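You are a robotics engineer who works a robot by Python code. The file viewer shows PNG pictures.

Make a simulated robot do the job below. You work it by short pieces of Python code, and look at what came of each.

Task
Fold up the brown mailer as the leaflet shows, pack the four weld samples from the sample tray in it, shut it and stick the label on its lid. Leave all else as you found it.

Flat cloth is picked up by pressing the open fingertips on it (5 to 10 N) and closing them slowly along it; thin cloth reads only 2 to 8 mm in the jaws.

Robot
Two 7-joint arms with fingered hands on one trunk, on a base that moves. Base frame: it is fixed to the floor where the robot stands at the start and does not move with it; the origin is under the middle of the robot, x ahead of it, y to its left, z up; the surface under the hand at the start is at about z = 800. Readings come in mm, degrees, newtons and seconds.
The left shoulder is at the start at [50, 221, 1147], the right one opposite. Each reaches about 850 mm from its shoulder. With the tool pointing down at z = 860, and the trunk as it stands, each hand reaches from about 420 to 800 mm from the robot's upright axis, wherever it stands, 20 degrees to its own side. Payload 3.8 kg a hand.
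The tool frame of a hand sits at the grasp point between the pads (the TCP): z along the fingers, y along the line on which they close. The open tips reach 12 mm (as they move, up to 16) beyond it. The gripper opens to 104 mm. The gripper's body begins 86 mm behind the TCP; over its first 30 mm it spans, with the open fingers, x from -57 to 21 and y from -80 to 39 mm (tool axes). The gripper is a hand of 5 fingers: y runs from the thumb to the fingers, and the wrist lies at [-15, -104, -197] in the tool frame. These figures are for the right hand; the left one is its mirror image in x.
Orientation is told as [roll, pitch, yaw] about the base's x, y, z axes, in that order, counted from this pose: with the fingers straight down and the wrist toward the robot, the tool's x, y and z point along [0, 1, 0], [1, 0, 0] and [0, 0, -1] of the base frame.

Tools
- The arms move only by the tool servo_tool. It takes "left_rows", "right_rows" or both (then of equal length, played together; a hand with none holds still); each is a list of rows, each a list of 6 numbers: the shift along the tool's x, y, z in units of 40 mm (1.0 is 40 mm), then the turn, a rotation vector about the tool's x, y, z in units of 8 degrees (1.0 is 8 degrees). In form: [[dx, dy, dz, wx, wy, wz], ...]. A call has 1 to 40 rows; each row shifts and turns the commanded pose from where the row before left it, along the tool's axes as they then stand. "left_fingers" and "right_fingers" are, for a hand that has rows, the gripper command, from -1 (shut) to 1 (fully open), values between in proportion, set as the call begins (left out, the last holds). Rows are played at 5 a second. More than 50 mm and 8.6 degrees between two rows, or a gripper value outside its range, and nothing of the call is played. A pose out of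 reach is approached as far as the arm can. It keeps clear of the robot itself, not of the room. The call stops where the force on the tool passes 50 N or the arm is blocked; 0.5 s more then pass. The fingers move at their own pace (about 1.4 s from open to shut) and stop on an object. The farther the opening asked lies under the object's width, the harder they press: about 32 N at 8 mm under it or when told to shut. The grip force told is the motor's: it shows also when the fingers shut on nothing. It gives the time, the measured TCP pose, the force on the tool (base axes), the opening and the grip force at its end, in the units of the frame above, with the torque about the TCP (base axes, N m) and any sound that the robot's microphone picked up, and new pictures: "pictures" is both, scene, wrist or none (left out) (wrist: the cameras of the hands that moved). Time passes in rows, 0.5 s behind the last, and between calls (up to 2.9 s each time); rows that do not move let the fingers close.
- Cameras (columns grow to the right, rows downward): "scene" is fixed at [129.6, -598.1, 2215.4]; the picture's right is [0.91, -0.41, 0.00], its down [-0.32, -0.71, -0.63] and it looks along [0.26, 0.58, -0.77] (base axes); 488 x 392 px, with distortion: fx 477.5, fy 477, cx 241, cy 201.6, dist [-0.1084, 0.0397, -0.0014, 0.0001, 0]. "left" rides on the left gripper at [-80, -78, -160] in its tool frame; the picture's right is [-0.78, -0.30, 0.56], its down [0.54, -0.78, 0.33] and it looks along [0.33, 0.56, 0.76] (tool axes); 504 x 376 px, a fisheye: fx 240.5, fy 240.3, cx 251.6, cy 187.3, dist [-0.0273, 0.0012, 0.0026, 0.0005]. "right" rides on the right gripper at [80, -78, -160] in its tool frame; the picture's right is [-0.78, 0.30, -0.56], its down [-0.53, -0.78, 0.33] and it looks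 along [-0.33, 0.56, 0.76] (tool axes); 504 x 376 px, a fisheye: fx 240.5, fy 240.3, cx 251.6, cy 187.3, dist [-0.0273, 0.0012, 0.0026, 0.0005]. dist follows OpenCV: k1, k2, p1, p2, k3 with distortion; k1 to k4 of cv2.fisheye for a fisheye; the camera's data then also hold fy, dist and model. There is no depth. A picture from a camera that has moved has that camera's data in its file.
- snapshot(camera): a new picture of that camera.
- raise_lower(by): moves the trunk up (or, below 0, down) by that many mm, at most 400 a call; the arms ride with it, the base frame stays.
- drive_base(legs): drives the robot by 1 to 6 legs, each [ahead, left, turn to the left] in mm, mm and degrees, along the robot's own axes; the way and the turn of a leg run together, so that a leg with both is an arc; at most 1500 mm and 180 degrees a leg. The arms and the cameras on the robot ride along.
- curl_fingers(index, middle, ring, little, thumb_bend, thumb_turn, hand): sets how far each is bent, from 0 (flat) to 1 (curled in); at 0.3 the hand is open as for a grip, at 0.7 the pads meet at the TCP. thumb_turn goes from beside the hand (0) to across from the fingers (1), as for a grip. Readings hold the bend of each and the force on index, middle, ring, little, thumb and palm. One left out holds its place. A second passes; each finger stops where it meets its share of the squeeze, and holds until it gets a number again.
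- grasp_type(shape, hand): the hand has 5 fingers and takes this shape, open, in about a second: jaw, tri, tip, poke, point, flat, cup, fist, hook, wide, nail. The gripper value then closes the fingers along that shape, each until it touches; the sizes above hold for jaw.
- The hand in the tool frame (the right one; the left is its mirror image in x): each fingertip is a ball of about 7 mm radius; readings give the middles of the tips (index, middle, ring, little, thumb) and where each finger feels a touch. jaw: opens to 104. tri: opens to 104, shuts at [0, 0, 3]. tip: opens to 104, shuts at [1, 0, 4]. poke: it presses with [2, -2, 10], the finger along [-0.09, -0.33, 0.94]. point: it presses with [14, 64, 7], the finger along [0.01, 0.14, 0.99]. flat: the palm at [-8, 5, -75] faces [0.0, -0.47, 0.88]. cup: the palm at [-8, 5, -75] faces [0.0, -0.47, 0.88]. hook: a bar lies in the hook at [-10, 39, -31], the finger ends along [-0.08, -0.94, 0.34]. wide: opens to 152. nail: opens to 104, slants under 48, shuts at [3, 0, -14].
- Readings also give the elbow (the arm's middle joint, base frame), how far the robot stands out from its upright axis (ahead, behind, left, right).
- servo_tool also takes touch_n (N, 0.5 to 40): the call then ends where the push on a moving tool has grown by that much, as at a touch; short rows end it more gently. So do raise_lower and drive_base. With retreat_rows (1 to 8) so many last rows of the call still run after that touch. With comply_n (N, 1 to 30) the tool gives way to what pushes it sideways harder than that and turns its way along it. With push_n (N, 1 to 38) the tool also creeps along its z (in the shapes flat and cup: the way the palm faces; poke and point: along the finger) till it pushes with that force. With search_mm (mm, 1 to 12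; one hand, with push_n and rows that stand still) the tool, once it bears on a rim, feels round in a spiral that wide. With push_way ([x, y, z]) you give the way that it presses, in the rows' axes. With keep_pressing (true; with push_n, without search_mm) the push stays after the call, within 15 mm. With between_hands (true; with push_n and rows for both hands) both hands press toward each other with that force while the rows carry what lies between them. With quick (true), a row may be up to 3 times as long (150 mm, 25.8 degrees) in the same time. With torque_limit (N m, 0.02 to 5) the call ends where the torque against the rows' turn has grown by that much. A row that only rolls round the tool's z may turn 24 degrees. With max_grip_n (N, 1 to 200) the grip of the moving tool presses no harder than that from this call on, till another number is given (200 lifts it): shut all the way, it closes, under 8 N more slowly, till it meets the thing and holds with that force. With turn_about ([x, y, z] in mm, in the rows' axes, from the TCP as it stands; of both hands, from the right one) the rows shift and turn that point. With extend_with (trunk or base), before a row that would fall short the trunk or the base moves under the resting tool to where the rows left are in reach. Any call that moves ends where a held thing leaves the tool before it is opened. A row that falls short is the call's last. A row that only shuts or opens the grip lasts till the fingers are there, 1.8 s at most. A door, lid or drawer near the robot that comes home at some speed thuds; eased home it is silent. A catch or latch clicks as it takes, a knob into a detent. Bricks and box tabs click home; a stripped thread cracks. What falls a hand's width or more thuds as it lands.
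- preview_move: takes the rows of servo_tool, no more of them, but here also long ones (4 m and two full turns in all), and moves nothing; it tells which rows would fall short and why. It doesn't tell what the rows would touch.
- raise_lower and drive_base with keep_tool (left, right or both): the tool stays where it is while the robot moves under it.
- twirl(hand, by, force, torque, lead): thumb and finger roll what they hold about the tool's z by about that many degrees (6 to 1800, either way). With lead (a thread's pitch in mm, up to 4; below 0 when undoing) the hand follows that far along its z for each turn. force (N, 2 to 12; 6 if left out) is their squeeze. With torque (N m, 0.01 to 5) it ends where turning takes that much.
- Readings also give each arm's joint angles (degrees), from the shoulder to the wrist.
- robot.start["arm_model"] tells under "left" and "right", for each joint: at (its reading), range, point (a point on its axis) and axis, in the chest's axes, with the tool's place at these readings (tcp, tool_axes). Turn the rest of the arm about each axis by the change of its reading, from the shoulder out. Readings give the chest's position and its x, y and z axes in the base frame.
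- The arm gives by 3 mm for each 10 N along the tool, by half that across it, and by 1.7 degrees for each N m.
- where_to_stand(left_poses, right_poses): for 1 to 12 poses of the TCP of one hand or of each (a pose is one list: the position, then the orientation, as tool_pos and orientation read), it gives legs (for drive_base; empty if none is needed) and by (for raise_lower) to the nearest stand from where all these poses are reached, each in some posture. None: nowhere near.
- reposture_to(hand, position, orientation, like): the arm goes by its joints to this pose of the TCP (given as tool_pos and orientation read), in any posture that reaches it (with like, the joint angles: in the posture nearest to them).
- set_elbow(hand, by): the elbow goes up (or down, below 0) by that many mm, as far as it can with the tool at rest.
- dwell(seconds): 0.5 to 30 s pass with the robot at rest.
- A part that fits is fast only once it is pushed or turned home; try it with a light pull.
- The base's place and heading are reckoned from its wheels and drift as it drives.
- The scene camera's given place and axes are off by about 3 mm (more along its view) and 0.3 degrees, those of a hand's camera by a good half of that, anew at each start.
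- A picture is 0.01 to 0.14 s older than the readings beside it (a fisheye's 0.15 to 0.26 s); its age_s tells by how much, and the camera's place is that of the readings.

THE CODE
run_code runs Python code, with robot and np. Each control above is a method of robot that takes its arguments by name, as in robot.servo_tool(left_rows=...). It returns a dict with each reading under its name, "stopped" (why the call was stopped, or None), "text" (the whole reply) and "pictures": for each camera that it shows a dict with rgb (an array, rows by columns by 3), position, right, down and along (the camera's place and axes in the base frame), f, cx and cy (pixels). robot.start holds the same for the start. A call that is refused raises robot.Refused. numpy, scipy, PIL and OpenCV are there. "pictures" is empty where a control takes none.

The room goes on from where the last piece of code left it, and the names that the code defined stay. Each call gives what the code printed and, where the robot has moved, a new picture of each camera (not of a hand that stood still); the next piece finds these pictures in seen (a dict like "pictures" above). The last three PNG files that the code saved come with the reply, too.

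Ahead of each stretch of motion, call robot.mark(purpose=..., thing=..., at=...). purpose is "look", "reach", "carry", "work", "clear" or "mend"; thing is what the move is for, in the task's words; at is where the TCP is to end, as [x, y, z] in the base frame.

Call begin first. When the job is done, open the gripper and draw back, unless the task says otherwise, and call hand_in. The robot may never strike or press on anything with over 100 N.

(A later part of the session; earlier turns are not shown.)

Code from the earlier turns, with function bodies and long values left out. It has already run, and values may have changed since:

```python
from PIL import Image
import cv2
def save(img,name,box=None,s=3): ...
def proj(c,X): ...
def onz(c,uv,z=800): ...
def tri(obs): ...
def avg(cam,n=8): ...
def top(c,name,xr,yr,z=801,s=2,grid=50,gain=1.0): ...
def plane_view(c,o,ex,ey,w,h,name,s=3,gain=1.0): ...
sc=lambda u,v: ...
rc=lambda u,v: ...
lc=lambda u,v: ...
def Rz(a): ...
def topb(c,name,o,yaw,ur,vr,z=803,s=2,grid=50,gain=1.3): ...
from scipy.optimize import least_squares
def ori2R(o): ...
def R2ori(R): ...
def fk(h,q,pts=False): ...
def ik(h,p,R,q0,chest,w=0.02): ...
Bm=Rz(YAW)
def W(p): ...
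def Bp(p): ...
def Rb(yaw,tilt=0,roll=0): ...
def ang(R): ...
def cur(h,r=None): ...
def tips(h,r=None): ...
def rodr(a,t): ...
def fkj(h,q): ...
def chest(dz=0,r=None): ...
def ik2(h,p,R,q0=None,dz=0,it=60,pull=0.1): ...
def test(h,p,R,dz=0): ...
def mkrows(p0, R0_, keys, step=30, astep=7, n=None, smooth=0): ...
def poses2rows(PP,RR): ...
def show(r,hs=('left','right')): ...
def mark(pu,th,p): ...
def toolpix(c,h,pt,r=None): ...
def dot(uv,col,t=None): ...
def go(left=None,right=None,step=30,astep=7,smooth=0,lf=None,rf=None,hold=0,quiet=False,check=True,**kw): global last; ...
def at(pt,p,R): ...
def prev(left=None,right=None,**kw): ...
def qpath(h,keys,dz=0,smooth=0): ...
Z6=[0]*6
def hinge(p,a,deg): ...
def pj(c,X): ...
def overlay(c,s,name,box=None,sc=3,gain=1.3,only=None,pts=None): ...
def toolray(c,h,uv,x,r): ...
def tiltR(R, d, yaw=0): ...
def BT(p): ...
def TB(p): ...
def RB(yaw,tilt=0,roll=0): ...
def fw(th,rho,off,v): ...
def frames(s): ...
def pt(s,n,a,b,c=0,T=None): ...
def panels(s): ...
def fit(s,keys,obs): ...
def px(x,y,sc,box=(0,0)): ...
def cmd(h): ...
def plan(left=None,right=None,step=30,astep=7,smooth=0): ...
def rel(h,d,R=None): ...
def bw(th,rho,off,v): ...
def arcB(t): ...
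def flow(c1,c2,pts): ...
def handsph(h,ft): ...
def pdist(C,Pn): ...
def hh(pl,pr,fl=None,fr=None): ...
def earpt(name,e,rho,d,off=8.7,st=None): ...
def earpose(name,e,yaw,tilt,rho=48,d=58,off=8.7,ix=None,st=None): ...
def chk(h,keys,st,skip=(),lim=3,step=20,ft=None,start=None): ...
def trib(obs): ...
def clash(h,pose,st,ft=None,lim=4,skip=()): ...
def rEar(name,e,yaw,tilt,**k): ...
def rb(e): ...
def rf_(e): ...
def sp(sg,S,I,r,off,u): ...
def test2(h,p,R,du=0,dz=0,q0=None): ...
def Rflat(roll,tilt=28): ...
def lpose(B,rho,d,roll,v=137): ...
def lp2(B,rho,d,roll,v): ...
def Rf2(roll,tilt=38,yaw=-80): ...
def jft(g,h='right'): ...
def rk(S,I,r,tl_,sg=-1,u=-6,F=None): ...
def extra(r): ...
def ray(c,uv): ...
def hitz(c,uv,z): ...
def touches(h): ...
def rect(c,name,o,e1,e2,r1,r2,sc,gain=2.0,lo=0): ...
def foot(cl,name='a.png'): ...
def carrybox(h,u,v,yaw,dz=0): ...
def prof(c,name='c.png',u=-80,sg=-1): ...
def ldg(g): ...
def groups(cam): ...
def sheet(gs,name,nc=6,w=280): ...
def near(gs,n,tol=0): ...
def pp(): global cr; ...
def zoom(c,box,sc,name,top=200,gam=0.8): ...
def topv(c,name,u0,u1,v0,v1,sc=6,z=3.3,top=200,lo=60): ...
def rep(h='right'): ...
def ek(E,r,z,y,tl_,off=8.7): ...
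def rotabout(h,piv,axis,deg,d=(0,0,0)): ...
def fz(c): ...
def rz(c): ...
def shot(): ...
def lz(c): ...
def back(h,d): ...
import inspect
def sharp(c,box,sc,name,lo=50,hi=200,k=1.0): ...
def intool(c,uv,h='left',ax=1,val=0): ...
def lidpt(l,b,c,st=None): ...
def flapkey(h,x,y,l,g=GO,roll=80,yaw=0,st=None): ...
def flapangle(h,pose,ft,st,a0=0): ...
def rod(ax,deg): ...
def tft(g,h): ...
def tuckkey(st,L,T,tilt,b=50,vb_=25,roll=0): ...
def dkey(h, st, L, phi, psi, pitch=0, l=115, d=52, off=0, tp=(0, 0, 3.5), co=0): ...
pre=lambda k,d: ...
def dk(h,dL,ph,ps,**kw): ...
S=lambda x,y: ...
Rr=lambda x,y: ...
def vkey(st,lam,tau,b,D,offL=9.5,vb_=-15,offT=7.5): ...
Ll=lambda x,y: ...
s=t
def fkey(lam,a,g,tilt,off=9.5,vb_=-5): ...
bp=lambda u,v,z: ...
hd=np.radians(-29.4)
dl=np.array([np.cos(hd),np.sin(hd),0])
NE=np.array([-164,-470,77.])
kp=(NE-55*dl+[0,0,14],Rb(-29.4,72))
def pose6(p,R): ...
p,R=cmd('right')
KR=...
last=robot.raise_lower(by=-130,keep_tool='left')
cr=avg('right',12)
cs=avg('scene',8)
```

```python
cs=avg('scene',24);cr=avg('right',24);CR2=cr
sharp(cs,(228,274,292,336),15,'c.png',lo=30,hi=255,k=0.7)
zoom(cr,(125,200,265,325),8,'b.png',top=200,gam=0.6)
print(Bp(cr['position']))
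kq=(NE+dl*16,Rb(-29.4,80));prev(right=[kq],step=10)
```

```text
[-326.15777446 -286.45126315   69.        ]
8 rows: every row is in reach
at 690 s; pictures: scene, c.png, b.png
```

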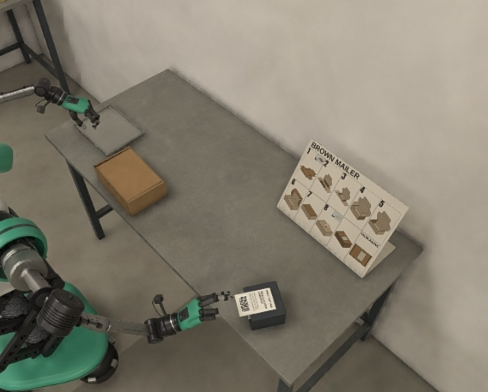

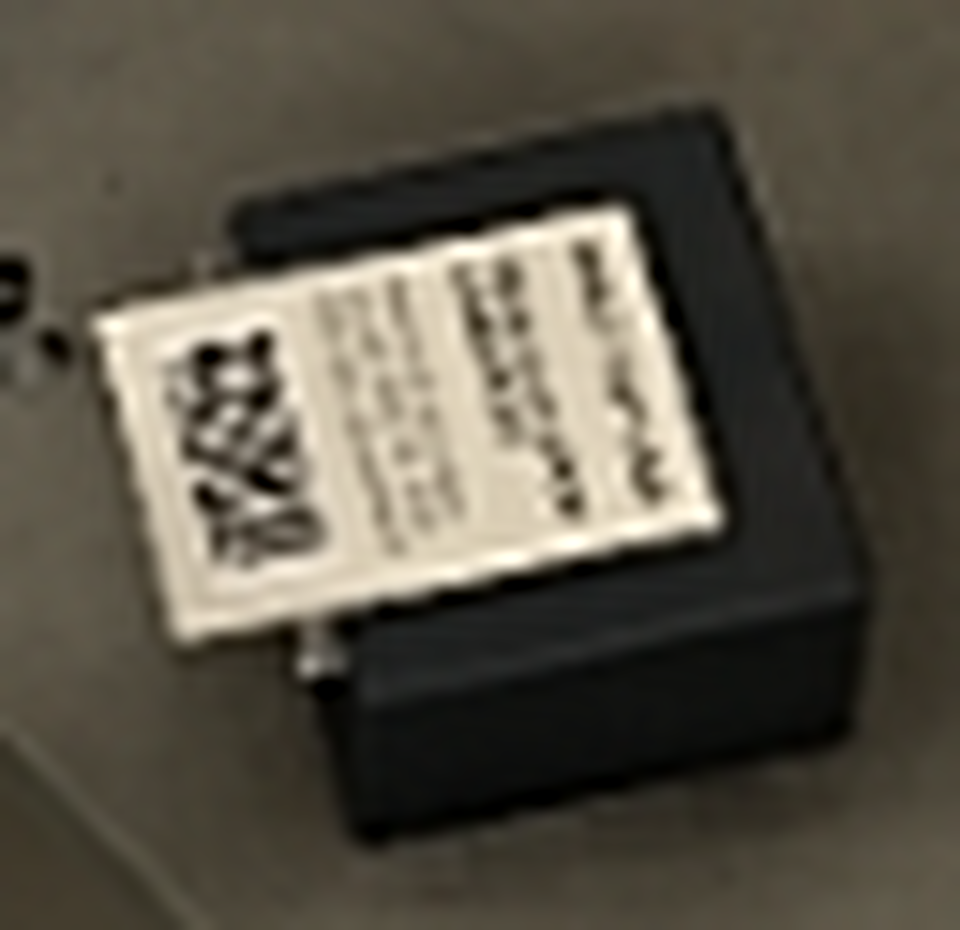

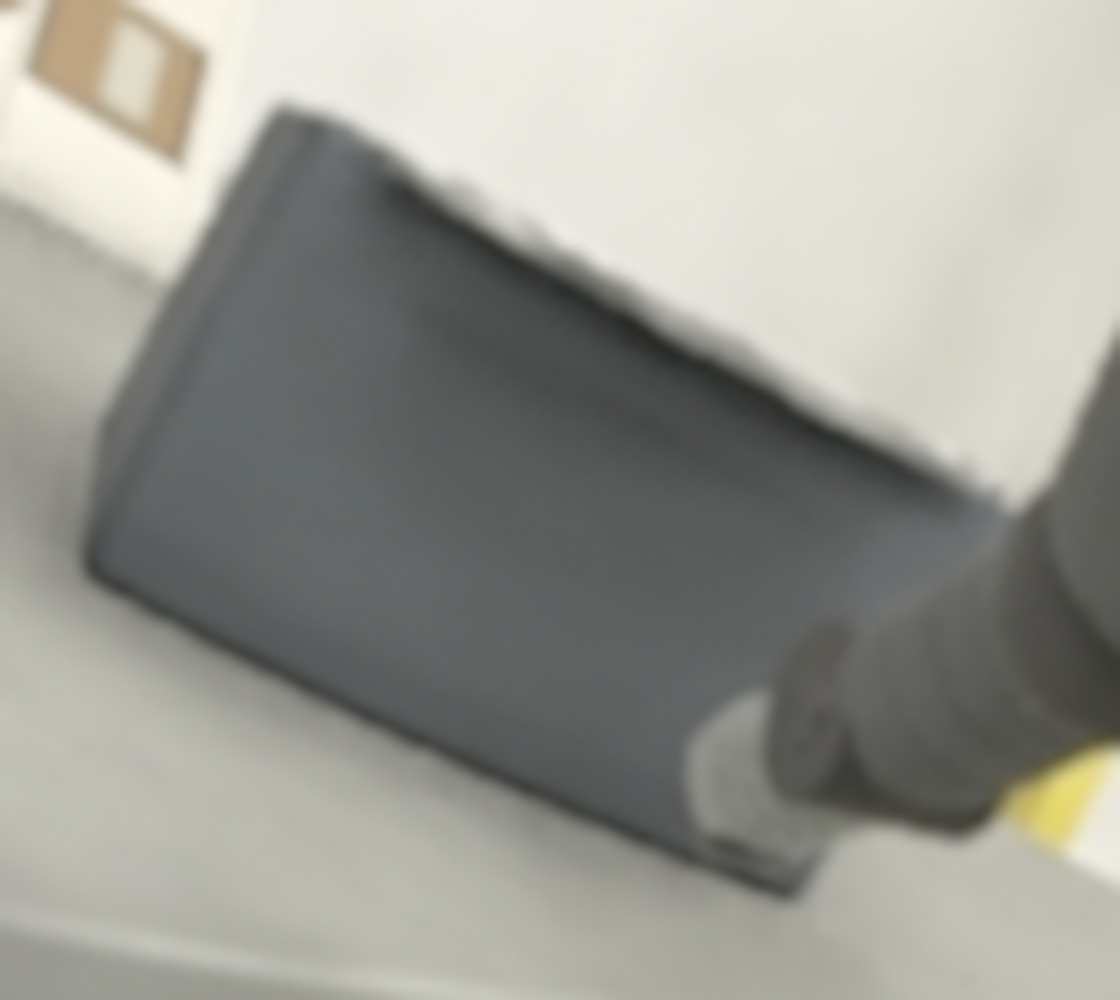

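```python
S=lambda x,y:px(x,y,15,(228,274));Rr=lambda x,y:px(x,y,8,(125,200))
def blk(x,a,b,z): return np.array([x[0],x[1],0])+Rz(x[2])@np.array([a,b,z])
def f(x):
    L,Wd,H=x[3:6];off=np.array([x[6],x[7],0]);e=[]
    for uv,q in ((S(228,205),(0,Wd,H)),(S(720,100),(L,Wd,H)),(S(872,585),(L,-Wd,H)),(S(362,708),(0,-Wd,H)),(S(365,845),(0,-Wd,0)),(S(850,738),(L,-Wd,0))): e.append(pj(cs,blk(x,*q)+off)-uv)
    for uv,q in ((S(85,318),(x[8],x[10],H+1)),(S(635,203),(x[9],x[10],H+1)),(S(727,527),(x[9],-x[10],H+1)),(S(178,648),(x[8],-x[10],H+1))): e.append(pj(cs,blk(x,*q)+off)-uv)
    e=[2*q for q in e]
    for uv,q in ((Rr(83,572),(0,Wd,0)),(Rr(797,900),(0,-Wd,0)),(Rr(312,108),(0,Wd,H)),(Rr(100,432),(L,Wd,0))): e.append(pj(cr,blk(x,*q))-uv)
    return np.concatenate(e)
r=least_squares(f,[-135,-485,-29.4,105,57,76,0,0,-35,78,38]);BX=r.x;print(BX.round(1),r.fun.round(1))
print('bar',[(Rz(BX[2]).T@(hitz(cs,S(*q),BX[5]-1)-[BX[0]+BX[6],BX[1]+BX[7],0])).round(1) for q in ((205,268),(322,662))])
P=[blk(BX,a,b,BX[5]+1) for a in (BX[8],BX[9]) for b in (BX[10],-BX[10])]+[blk(BX,a,b,z) for a in (0,BX[3]) for b in (BX[4],-BX[4]) for z in (0,BX[5])]
overlay(cr,None,'b.png',box=(125,200,265,325),sc=8,gain=1.6,pts=P);print(np.round(P[:4],1))
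```

```text
[-1.359e+02 -4.904e+02 -2.970e+01  1.075e+02  5.930e+01  7.370e+01
 -4.000e-01  1.270e+01 -3.510e+01  8.240e+01  3.880e+01] [ 0.2 -0.6 -0.2 -0.2  0.5  0.6  0.5 -0.8 -0.8  1.1 -0.1  0.7  0.5 -0.3
 -0.6 -0.2  0.5 -0.2 -0.6 -0.2 -0.7  0.4 -1.1  0.2  1.1  1.3 -0.6 -0.2]
bar [array([ 89.1, 126.4,  72.7]), array([87.4, 29.5, 72.7])]
[[-147.2 -439.3   74.7]
 [-185.7 -506.8   74.7]
 [ -45.1 -497.4   74.7]
 [ -83.5 -564.9   74.7]]
at 690 s; pictures: b.png
```

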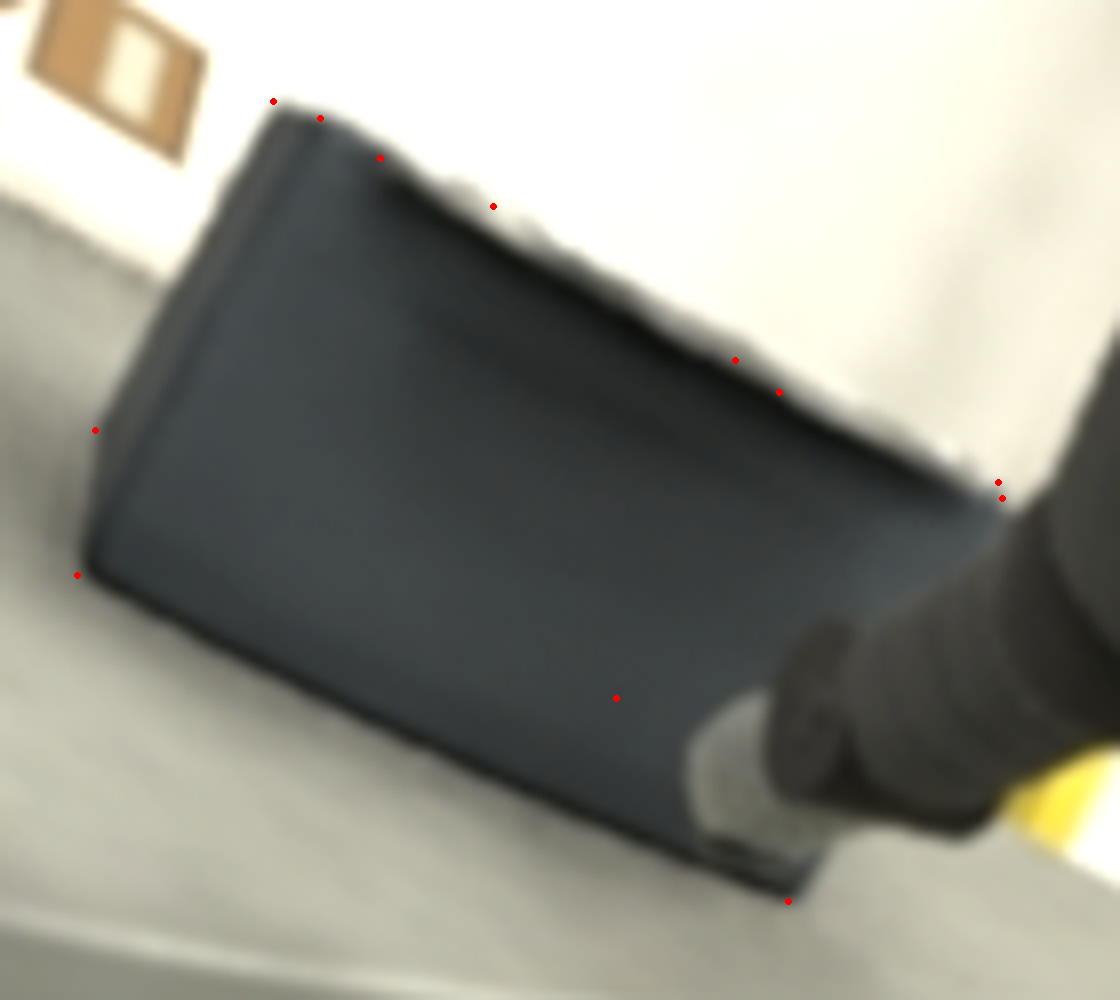

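```python
RL=Rb(BX[2],80)
kq=at((0,0,3.5),blk(BX,-22,0,74.6),RL);dl=Rz(BX[2])@np.array([1.,0,0])
mark('reach','label',kq[0])
go(right=[(kq[0]-28*dl+[0,0,1],RL,10),(kq[0],RL,7)],rf=-0.3,hold=1);rep('right');print(np.round(kq[0],1),tips('right')[[0,1,4]].round(1))
cr=avg('right',16);cs=avg('scene',16)
overlay(cr,None,'b.png',box=(130,130,330,310),sc=5.5,gain=1.5,pts=P);sharp(cs,(200,264,292,336),11,'c.png',lo=30,hi=255,k=0.7)
```

```text
t 692.6 stopped None
right [-160.2 -476.6   76.9] [-29.2  80.   -0.5] F [-0.3  0.   0.2] gap 34.7 ff [0.0, 0.0, 0.0, 0.0, 0.1, 0.0] q [8, 83, -32, 70, -74, -66, 172]
 [0.56, 0.56, 0.95, 0.96, 0.57, 1.0] [0.0, 0.0, 0.0, 0.0, 0.1, 0.0] gap 34.7 [] F [-0.3  0.   0.2] TCP [  -8.7 -703.7   76.9]
[-158.  -477.8   75.2] [[-148.2 -472.2  100.9]
 [-157.8 -488.5  100.9]
 [-161.  -476.8   50.7]]
at 693 s; pictures: scene, right, b.png, c.png
```

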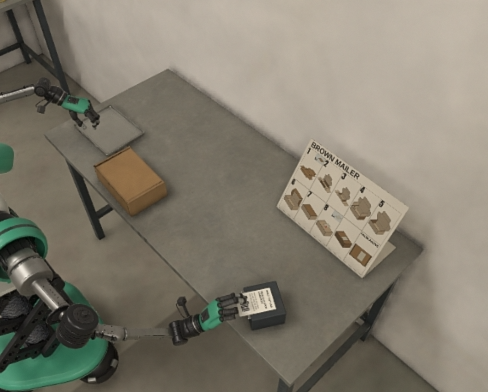

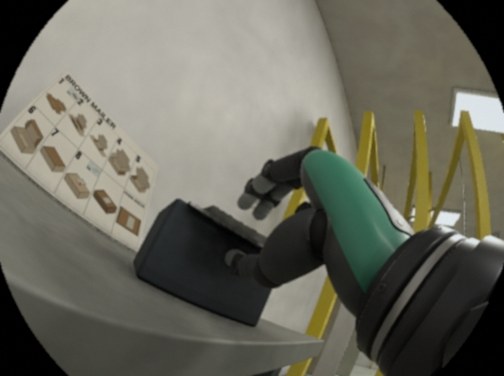

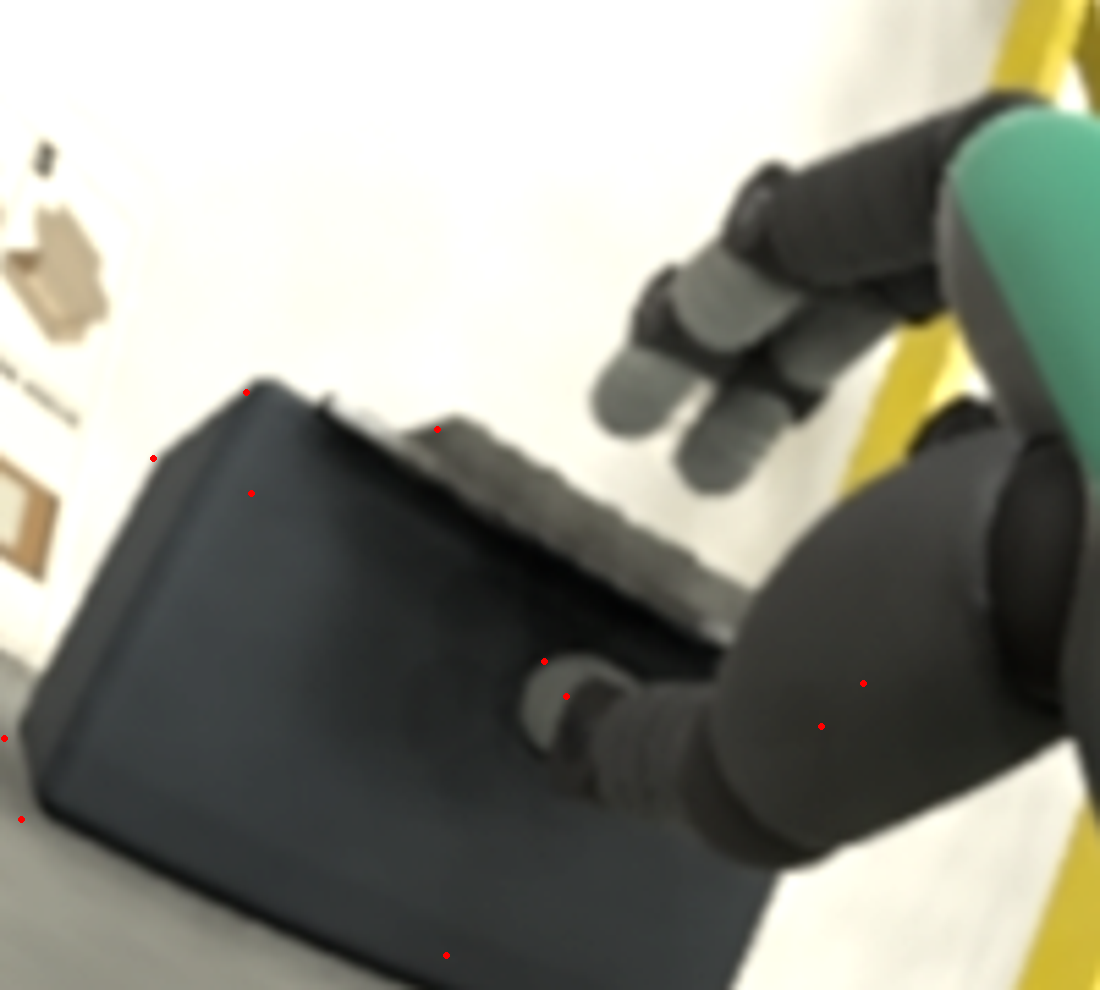

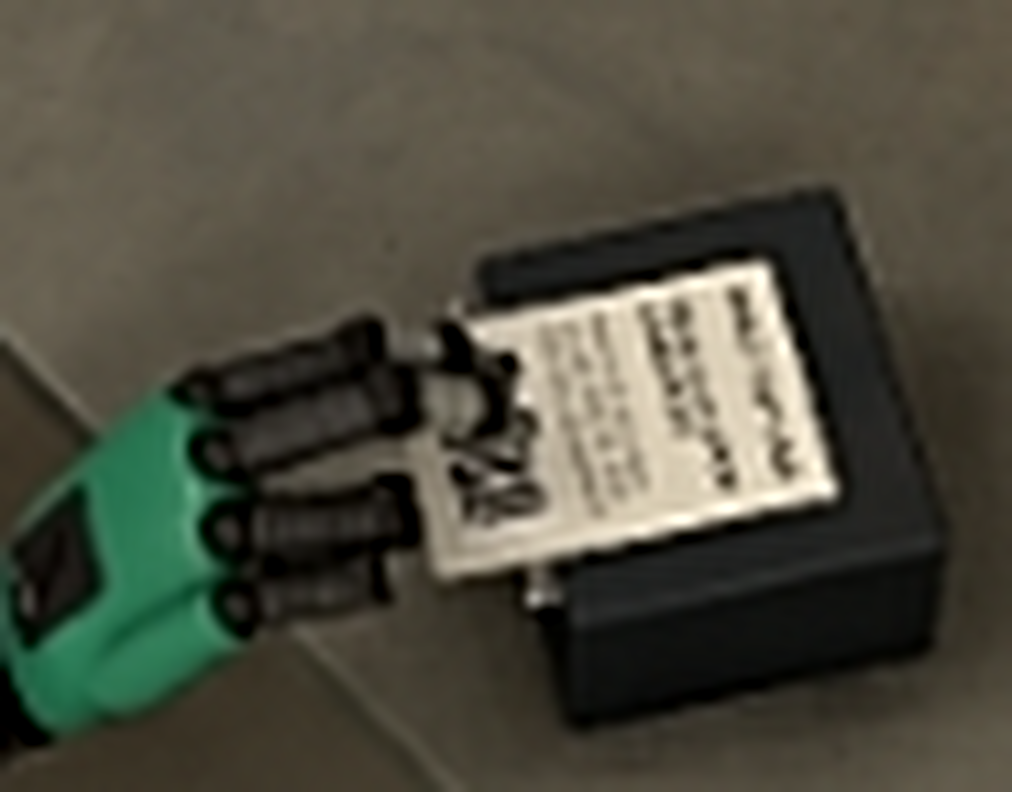

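```python
Rr=lambda x,y:px(x,y,5.5,(130,130))
def f2(d):
    x=BX;L,Wd,H=x[3:6];e=[]
    for uv,q in ((Rr(268,374),(0,Wd,H)),(Rr(157,458),(L,Wd,H)),(Rr(40,812),(0,Wd,0)),(Rr(20,722),(L,Wd,0)),(Rr(457,413),(d[3],38.2,H+1))): e.append(pj(cr,blk(x,*q)+d[:3])-uv)
    e.append(pj(cr,blk(x,0,-Wd,0)+d[:3])-px(256,325.5,1))
    return np.concatenate(e)
r=least_squares(f2,[0,0,0,-35]);print(r.x.round(1),r.fun.round(1));d=r.x
p,R=cur('right')
for a,b in ((d[3],38),(d[3],-38),(d[3],0),(-10,0),(82,0)): print(a,b,(R.T@(blk(BX,a,b,BX[5]+1)+d[:3]-p)).round(1))
```

```text
[ -3.1   0.3   3.5 -31.1] [ 0.1  0.1  1.8 -2.  -0.  -0.9 -0.6  1.3  0.2  0.5 -1.1  1.1]
-31.084315172767678 38 [36.7  0.3 -6.2]
-31.084315172767678 -38 [-39.3   0.2  -6.1]
-31.084315172767678 0 [-1.3  0.2 -6.1]
-10 0 [-1.3  3.9 14.6]
82 0 [ -1.2  19.9 105.2]
at 693 s; pictures: none, as the robot has not moved
```

```python
p,R=cmd('right')
go(right=[(p+2*dl+[0,0,1.2],R,2)],quiet=True)
last=robot.servo_tool(right_rows=[Z6]*5,right_fingers=-1,max_grip_n=14);rep('right');print(last['right_touch'],last['right_wrist_torque'])
cr=avg('right',8);zoom(cr,(130,130,330,310),5,'a.png',top=200,gam=0.7)
mark('carry','label',(-140,205,110))
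p,R=cmd('right')
go(right=[(p-8*dl+[0,0,9],R,3)],touch_n=6);rep('right');print(last['right_touch'],last['right_wrist_torque'])
cr=avg('right',8);cs=avg('scene',8);zoom(cr,(130,130,330,310),5,'b.png',top=200,gam=0.7);sharp(cs,(200,264,292,336),11,'c.png',lo=30,hi=255,k=0.7)
```

```text
[0.71, 0.71, 0.99, 1.0, 0.69, 1.0] [1.1, 2.6, 0.1, 0.0, 6.4, 0.0] gap 0.0 [[2.5, -700.0, 75.3], [-5.1, -715.2, 74.7], [-1.2, -707.1, 72.2]] F [-1.  1. -0.] TCP [  -5.5 -704.4   76.6]
[[7.4, -0.4, 5.5], [-9.6, -1.1, 5.2], None, None, [-0.6, -3.5, 5.7]] [0.01, 0.07, 0.03]
t 697.5 stopped None
right [-162.8 -474.4   86.4] [-29.1  80.2  -0.6] F [-0.  -0.3 -0.5] gap 0.0 ff [3.6, 3.9, 0.0, 0.0, 6.2, 0.1] q [5, 87, -33, 74, -70, -68, 172]
 [0.71, 0.71, 1.0, 1.0, 0.7, 1.0] [3.6, 3.9, 0.0, 0.0, 6.2, 0.1] gap 0.0 [[-6.1, -695.5, 84.9], [-12.5, -710.2, 84.2], [-9.1, -702.3, 83.9]] F [-0.  -0.3 -0.5] TCP [ -11.5 -701.6   86.4]
[[7.8, -1.1, 2.5], [-8.2, -1.7, 3.1], None, None, [0.4, -2.1, 2.8]] [0.01, 0.0, 0.02]
at 698 s; pictures: scene, right, a.png, b.png, c.png
```

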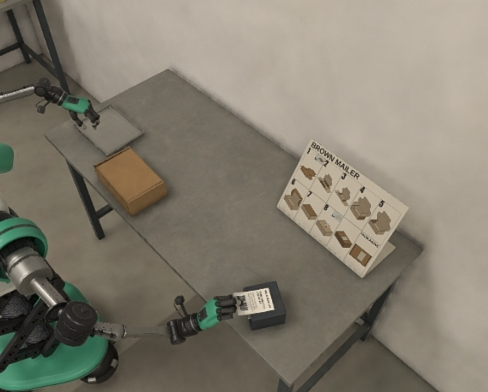

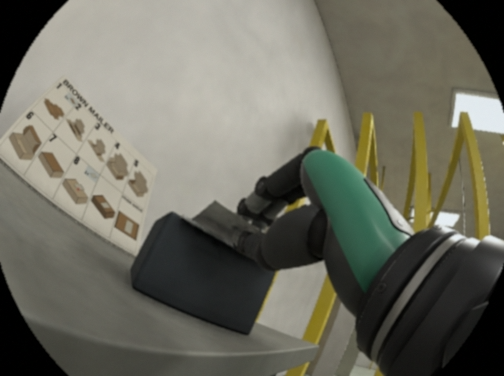

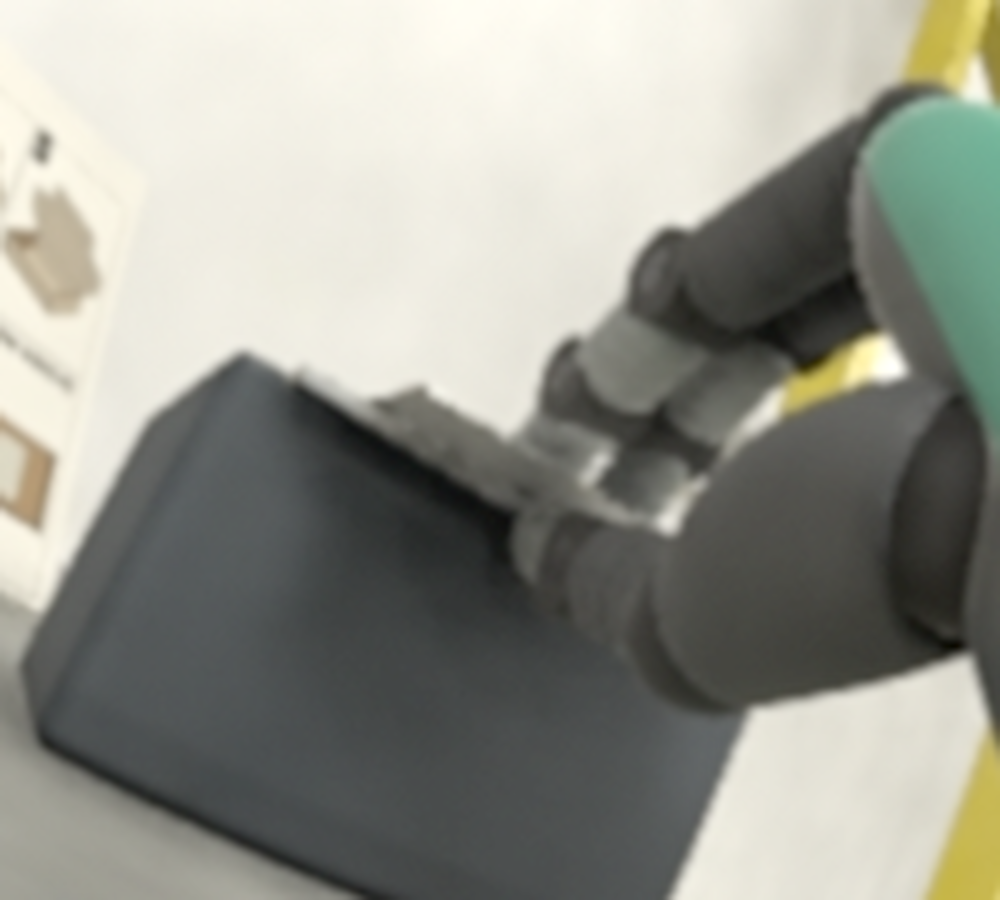

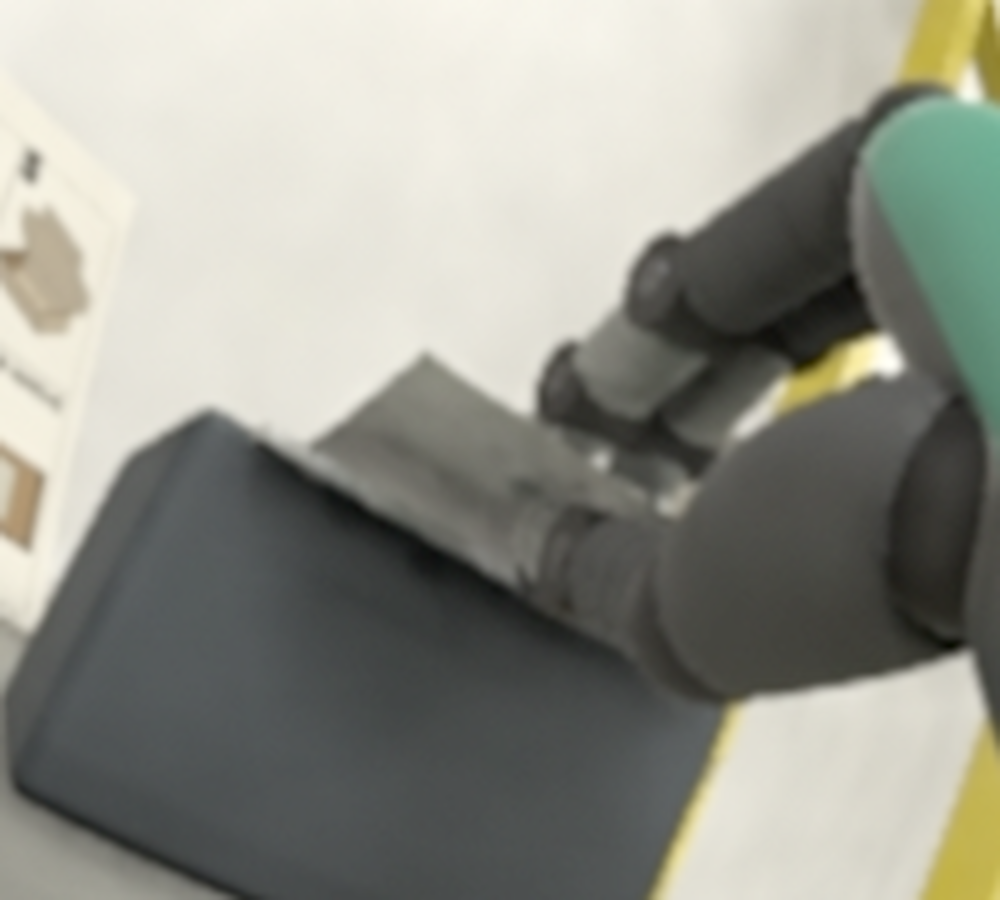

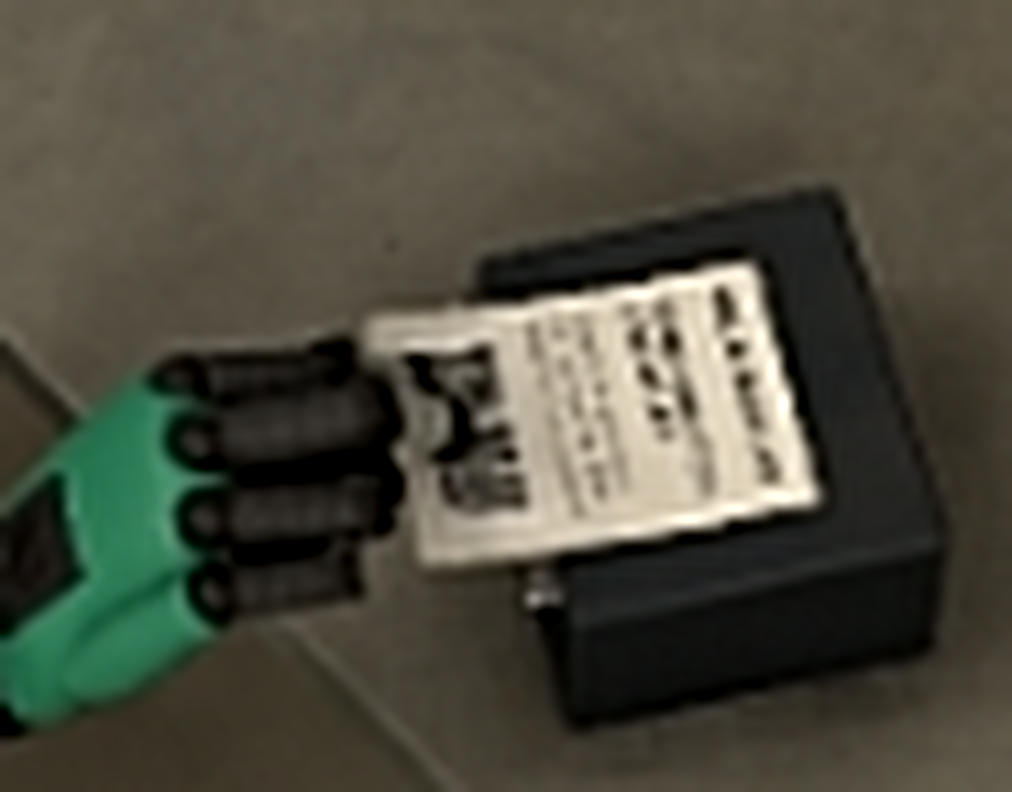

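```python
p,R=cmd('right')
go(right=[(p-8*dl+[0,0,22],R,8),(p-30*dl+[0,10,70],Rb(-27,76),16)],smooth=1,max_grip_n=24,hold=2);rep('right');print(last['right_touch'],last['right_wrist_torque'])
cr=avg('right',8);cs=avg('scene',8);zoom(cr,(100,130,330,340),4.5,'b.png',top=200,gam=0.7);sharp(cs,(180,250,292,336),9,'c.png',lo=30,hi=255,k=0.7)
```

```text
t 699.5 stopped None
right [-189.3 -450.3  154.7] [-28.6  76.    1.5] F [ 0.4  0.7 -0.7] gap 0.0 ff [10.7, 11.3, 0.0, 0.1, 22.5, 0.1] q [39, 107, -69, 94, -62, -66, 172]
  ! left_mean force: [-0.13, -0.09, -0.35]
  ! right_mean force: [-0.38, -0.06, 0.24]
 [0.71, 0.71, 1.0, 1.0, 0.71, 1.0] [10.7, 11.3, 0.0, 0.1, 22.5, 0.1] gap 0.0 [[-34.5, -671.1, 152.5], [-40.0, -688.0, 151.8], [-36.8, -679.5, 151.6]] F [-0.4  0.1  0.2] TCP [ -39.7 -679.6  154.7]
[[9.9, -1.8, 2.0], [-7.8, -2.0, 3.6], None, None, [1.2, -2.4, 3.3]] [-0.01, 0.02, -0.03]
at 700 s; pictures: scene, right, b.png, c.png
```

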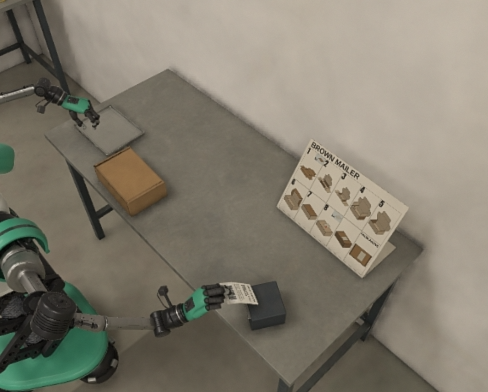

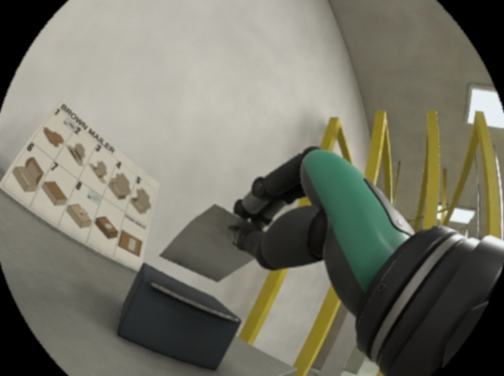

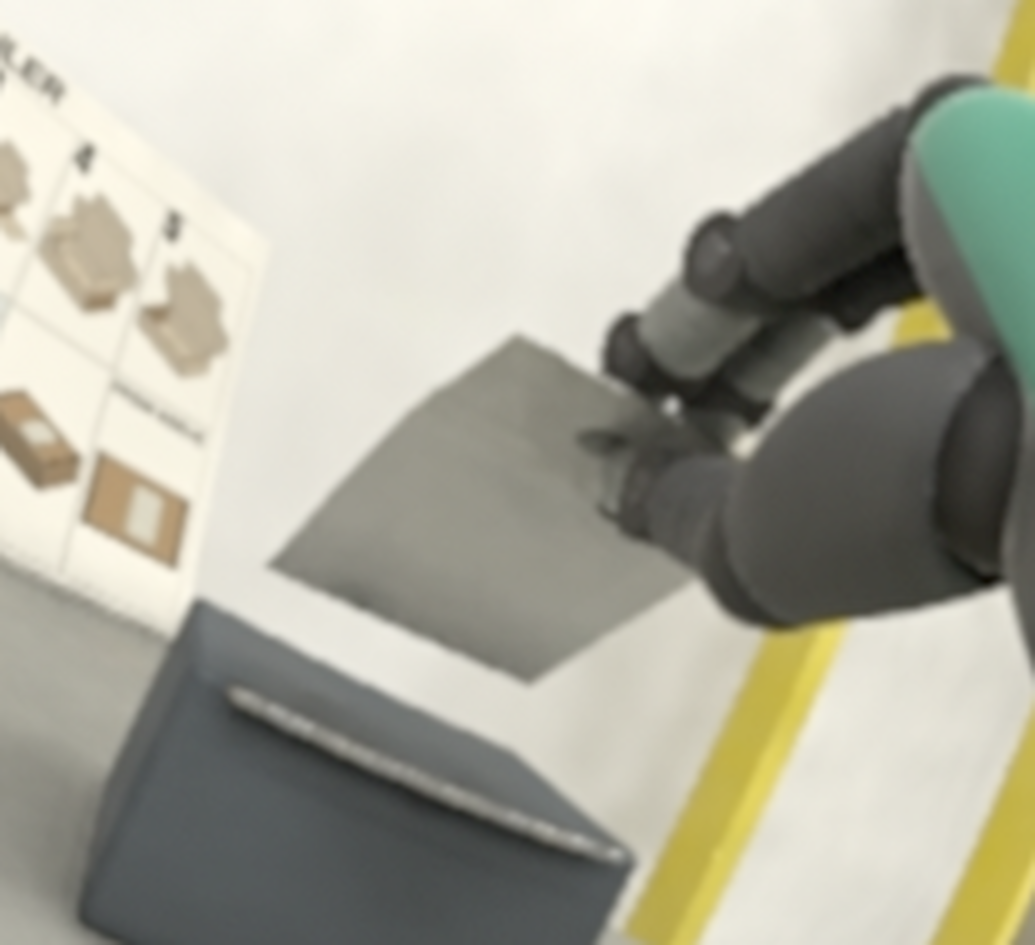

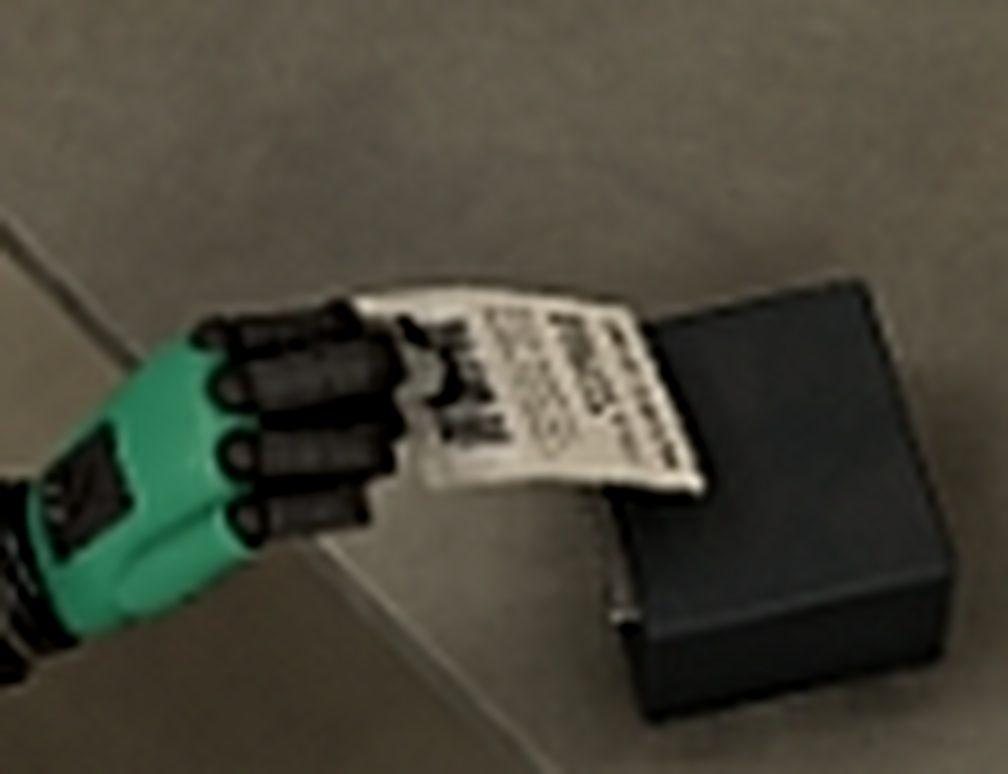

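```python
cr=avg('right',40);p,R=cur('right')
Rr=lambda x,y:px(x,y,4.5,(100,130))
def ft_(x): return np.concatenate([pj(cr,p+R@np.array([x[0]+38*sg,x[1],x[2]]))-uv for sg,uv in ((1,Rr(268,567)),(-1,Rr(530,686)))])
r=least_squares(ft_,[0,-20,100]);print('far edge',r.x.round(1),r.fun.round(1))
for q in ((517,333),(412,408),(335,492),(268,567)): print(intool(cr,Rr(*q),'right',0,r.x[0]+38))
# leaflet panel, rectified
def und(c,uv):
    o,d=ray(c,uv);return d
D4=[und(cr,Rr(*q)) for q in ((100,452),(189,502),(177,568),(82,518))]
n=np.mean(D4,0);n/=np.linalg.norm(n);e1=np.cross(n,[0,0,1]);e1/=np.linalg.norm(e1);e2=np.cross(n,e1)
Q4=np.float32([[d@e1/(d@n),d@e2/(d@n)] for d in D4])
Hm=cv2.getPerspectiveTransform(np.float32([[250,330],[756,330],[756,662],[250,662]]),Q4)
X,Y=np.meshgrid(np.arange(1000),np.arange(800));G=np.stack([X,Y,np.ones_like(X)],-1)@Hm.T;G=G[...,:2]/G[...,2:]
Pw=Bp(cr['position'])+500*(n+G[...,:1]*e1+G[...,1:]*e2);uv=pj(cr,Pw.reshape(-1,3)).reshape(800,1000,2).astype(np.float32)
im=cv2.remap(cr['rgb'].astype(np.float32),uv[...,0],uv[...,1],cv2.INTER_LANCZOS4);I=Image.fromarray(np.clip((im-80)/(215-80)*255,0,255).astype(np.uint8));I.save('a.png')
cs=avg('scene',30);sharp(cs,(272,135,412,280),7.5,'c.png',lo=40,hi=250,k=0.6)
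```

```text
far edge [  0.7 -31.7 104.1] [ 0.6 -1.1 -0.6  1.3]
[ 38.7  -2.6 -14.1]
[38.7 -4.9 31.3]
[ 38.7 -17.9  65.8]
[ 38.7 -33.1 104.7]
at 700 s; pictures: a.png, c.png
```

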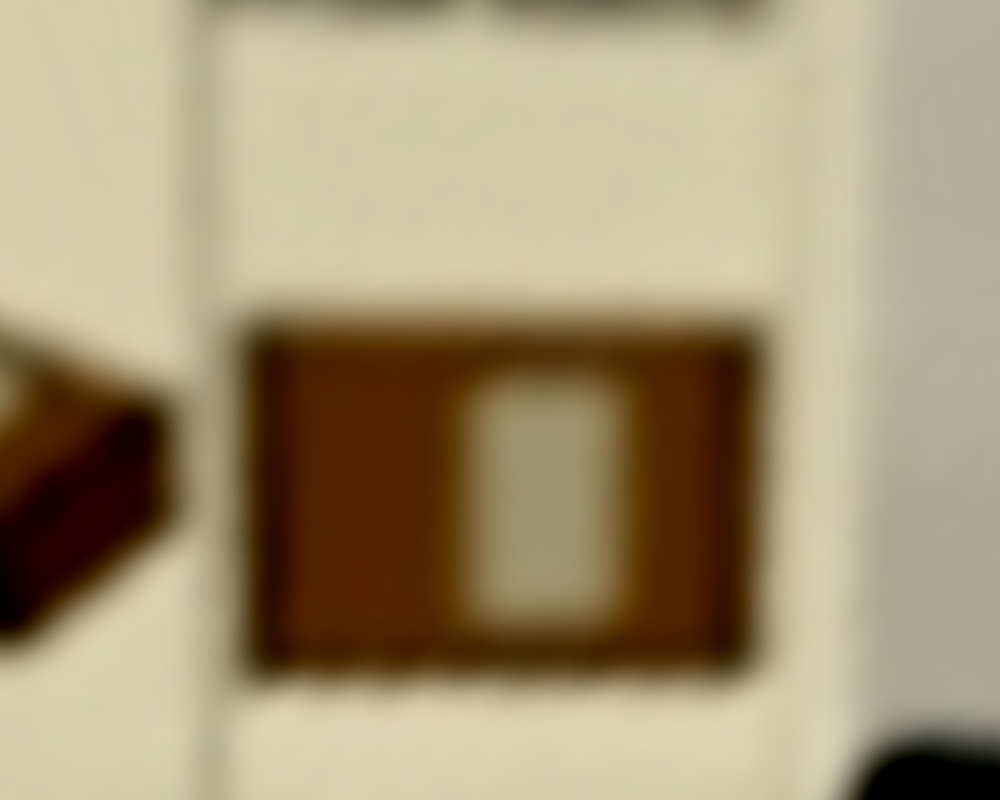

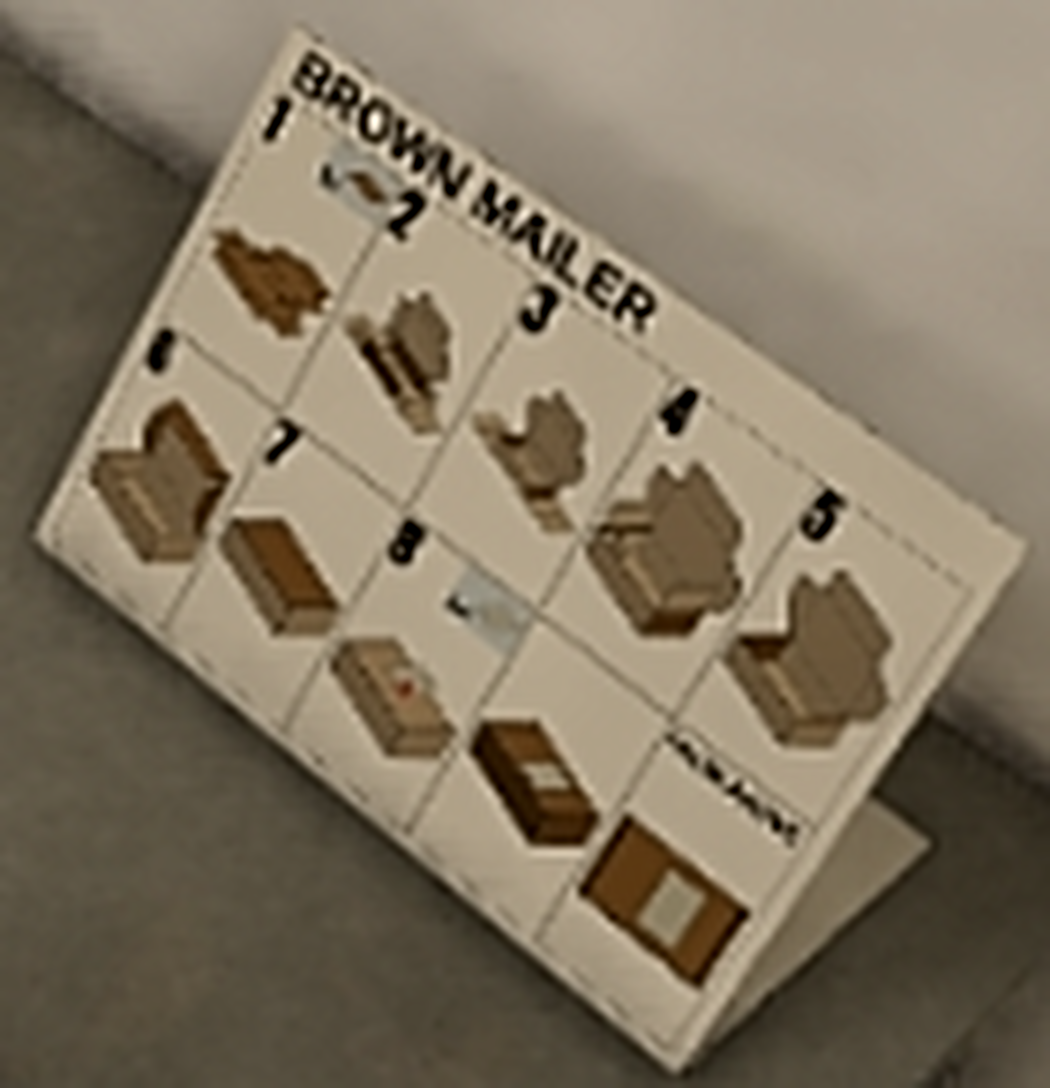

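```python
cl=avg('left',16);Ll=lambda x,y:px(x,y,4.3,(250,0))
obs=[(cl,Ll(127,770),('base',86.5,126.5,79)),(cl,Ll(226,866),('base',82.5,126.5,-1.5)),(cl,Ll(632,934),('base',-82.5,126.5,-1.5)),(cl,Ll(594,830),('base',-84,126.5,79)),(cl,Ll(330,306),('base',86.5,-126.5,79))]
s=fit(s,['u','v','yaw'],obs)
bp=lambda u,v,z:pt(s,'base',u,v,z-1.7)
kh=(bp(58-91,-19.5-0.7,152),Rb(s['yaw'],78));klh=(bp(40,38,140),Rb(s['yaw']-90))
KR=[(np.array([-205,-380,172.]),Rb(-22,76),25),(np.array([-195,40,172.]),Rb(-8,77),36),(kh[0]+[-12,-35,8],kh[1],28),kh+(15,)]
KL=[(np.array([-85,380,172.]),Rb(-70,6),15),klh+(15,)]
chk('right',KR,s,lim=10);chk('left',KL,s,lim=10);print(hh(klh,kh));prev(left=KL,right=KR,smooth=2)
for tl in (50,55,60,65):
    k=(bp(-40,-20,100),Rb(s['yaw'],tl));print(tl,clash('right',k,s,lim=15))
```

```text
{'u': -100.3, 'v': 221.9, 'yaw': -3.8} res [-2.9, -1.8, 1.2, 0.2, 0.1, 2.4, 1.4, -0.8, -1.4, -1.7]
  nearest to other hand ('i1', 'i1', 189)
  nearest to other hand ('i1', 'cam', 535)
('i1', 'it', 44)
23 rows: right hand would fall short: row 12, 13, 14 (row 12: joint 4 at its end (1 is at the shoulder); short by 23.0 mm and 1.0 degrees; another posture of the arm reaches the last pose; with extend_with the robot looks for a place from which the rows are in reach)
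50 ['F/tp 2', 'L/t2 -3', 'T/t2 1']
55 ['F/tp -0', 'L/t2 -5', 'T/tp 1']
60 ['F/tp -2', 'L/t2 -7', 'T/tp -3']
65 ['F/tp -2', 'L/t2 -9', 'T/tp -6']
at 700 s; pictures: scene
```

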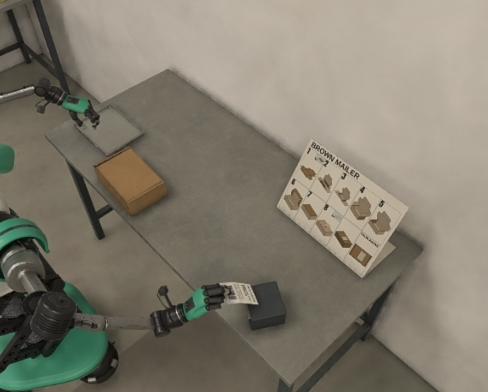

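```python
KR=[(np.array([-175,-380,170.]),Rb(-22,74),25),(np.array([-125,-150,172.]),Rb(-13,73),36),(np.array([-118,60,170.]),Rb(-7,74),36),(kh[0]+[2,-35,8],kh[1],28),kh+(15,)]
prev(left=KL,right=KR,smooth=2)
mark('carry','label',kh[0])
go(left=KL,right=KR,smooth=2,hold=3,lf=-0.35);rep('right')
cl=avg('left',12);cr=avg('right',12);cs=avg('scene',12)
TG=[bp(1+a,-19.5+b,81) for a in (57,-57) for b in (38,-38)]
overlay(cl,s,'a.png',sc=2.2,only=['L','F','Sl','Sr'],pts=TG);overlay(cr,s,'b.png',sc=2.2,only=['L','F','Sl','Sr'],pts=TG);zoom(cs,(80,115,190,225),8,'c.png',top=230)
```

```text
22 rows: every row is in reach
t 704.6 stopped None
left [-58.3 256.7 138.3] [-93.6   0.2  -0.2] F [ 0.3 -1.   0.4] gap 33.3 ff [0.0, 0.0, 0.1, 0.0, 0.1, 0.0] q [110, 20, -86, 57, 123, -77, -57]
right [-134.3  204.1  149.7] [-3.5 77.8  0.1] F [ 0.2  0.5 -0.3] gap 0.0 ff [11.0, 10.5, 0.0, 0.1, 21.1, 0.0] q [49, 32, -70, 123, -69, -77, 84]
  ! left_mean force: [0.01, -0.36, 0.08]
  ! right_mean force: [-0.27, 0.57, -0.09]
 [0.71, 0.71, 1.0, 1.0, 0.71, 1.0] [11.0, 10.5, 0.0, 0.1, 21.1, 0.0] gap 0.0 [[-31.6, -13.1, 147.9], [-30.6, -27.9, 147.0], [-30.2, -20.3, 146.6]] F [-0.1  0.6 -0.1] TCP [-32.8 -20.  149.7]
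at 705 s; pictures: scene, right, left, a.png, b.png, c.png
```

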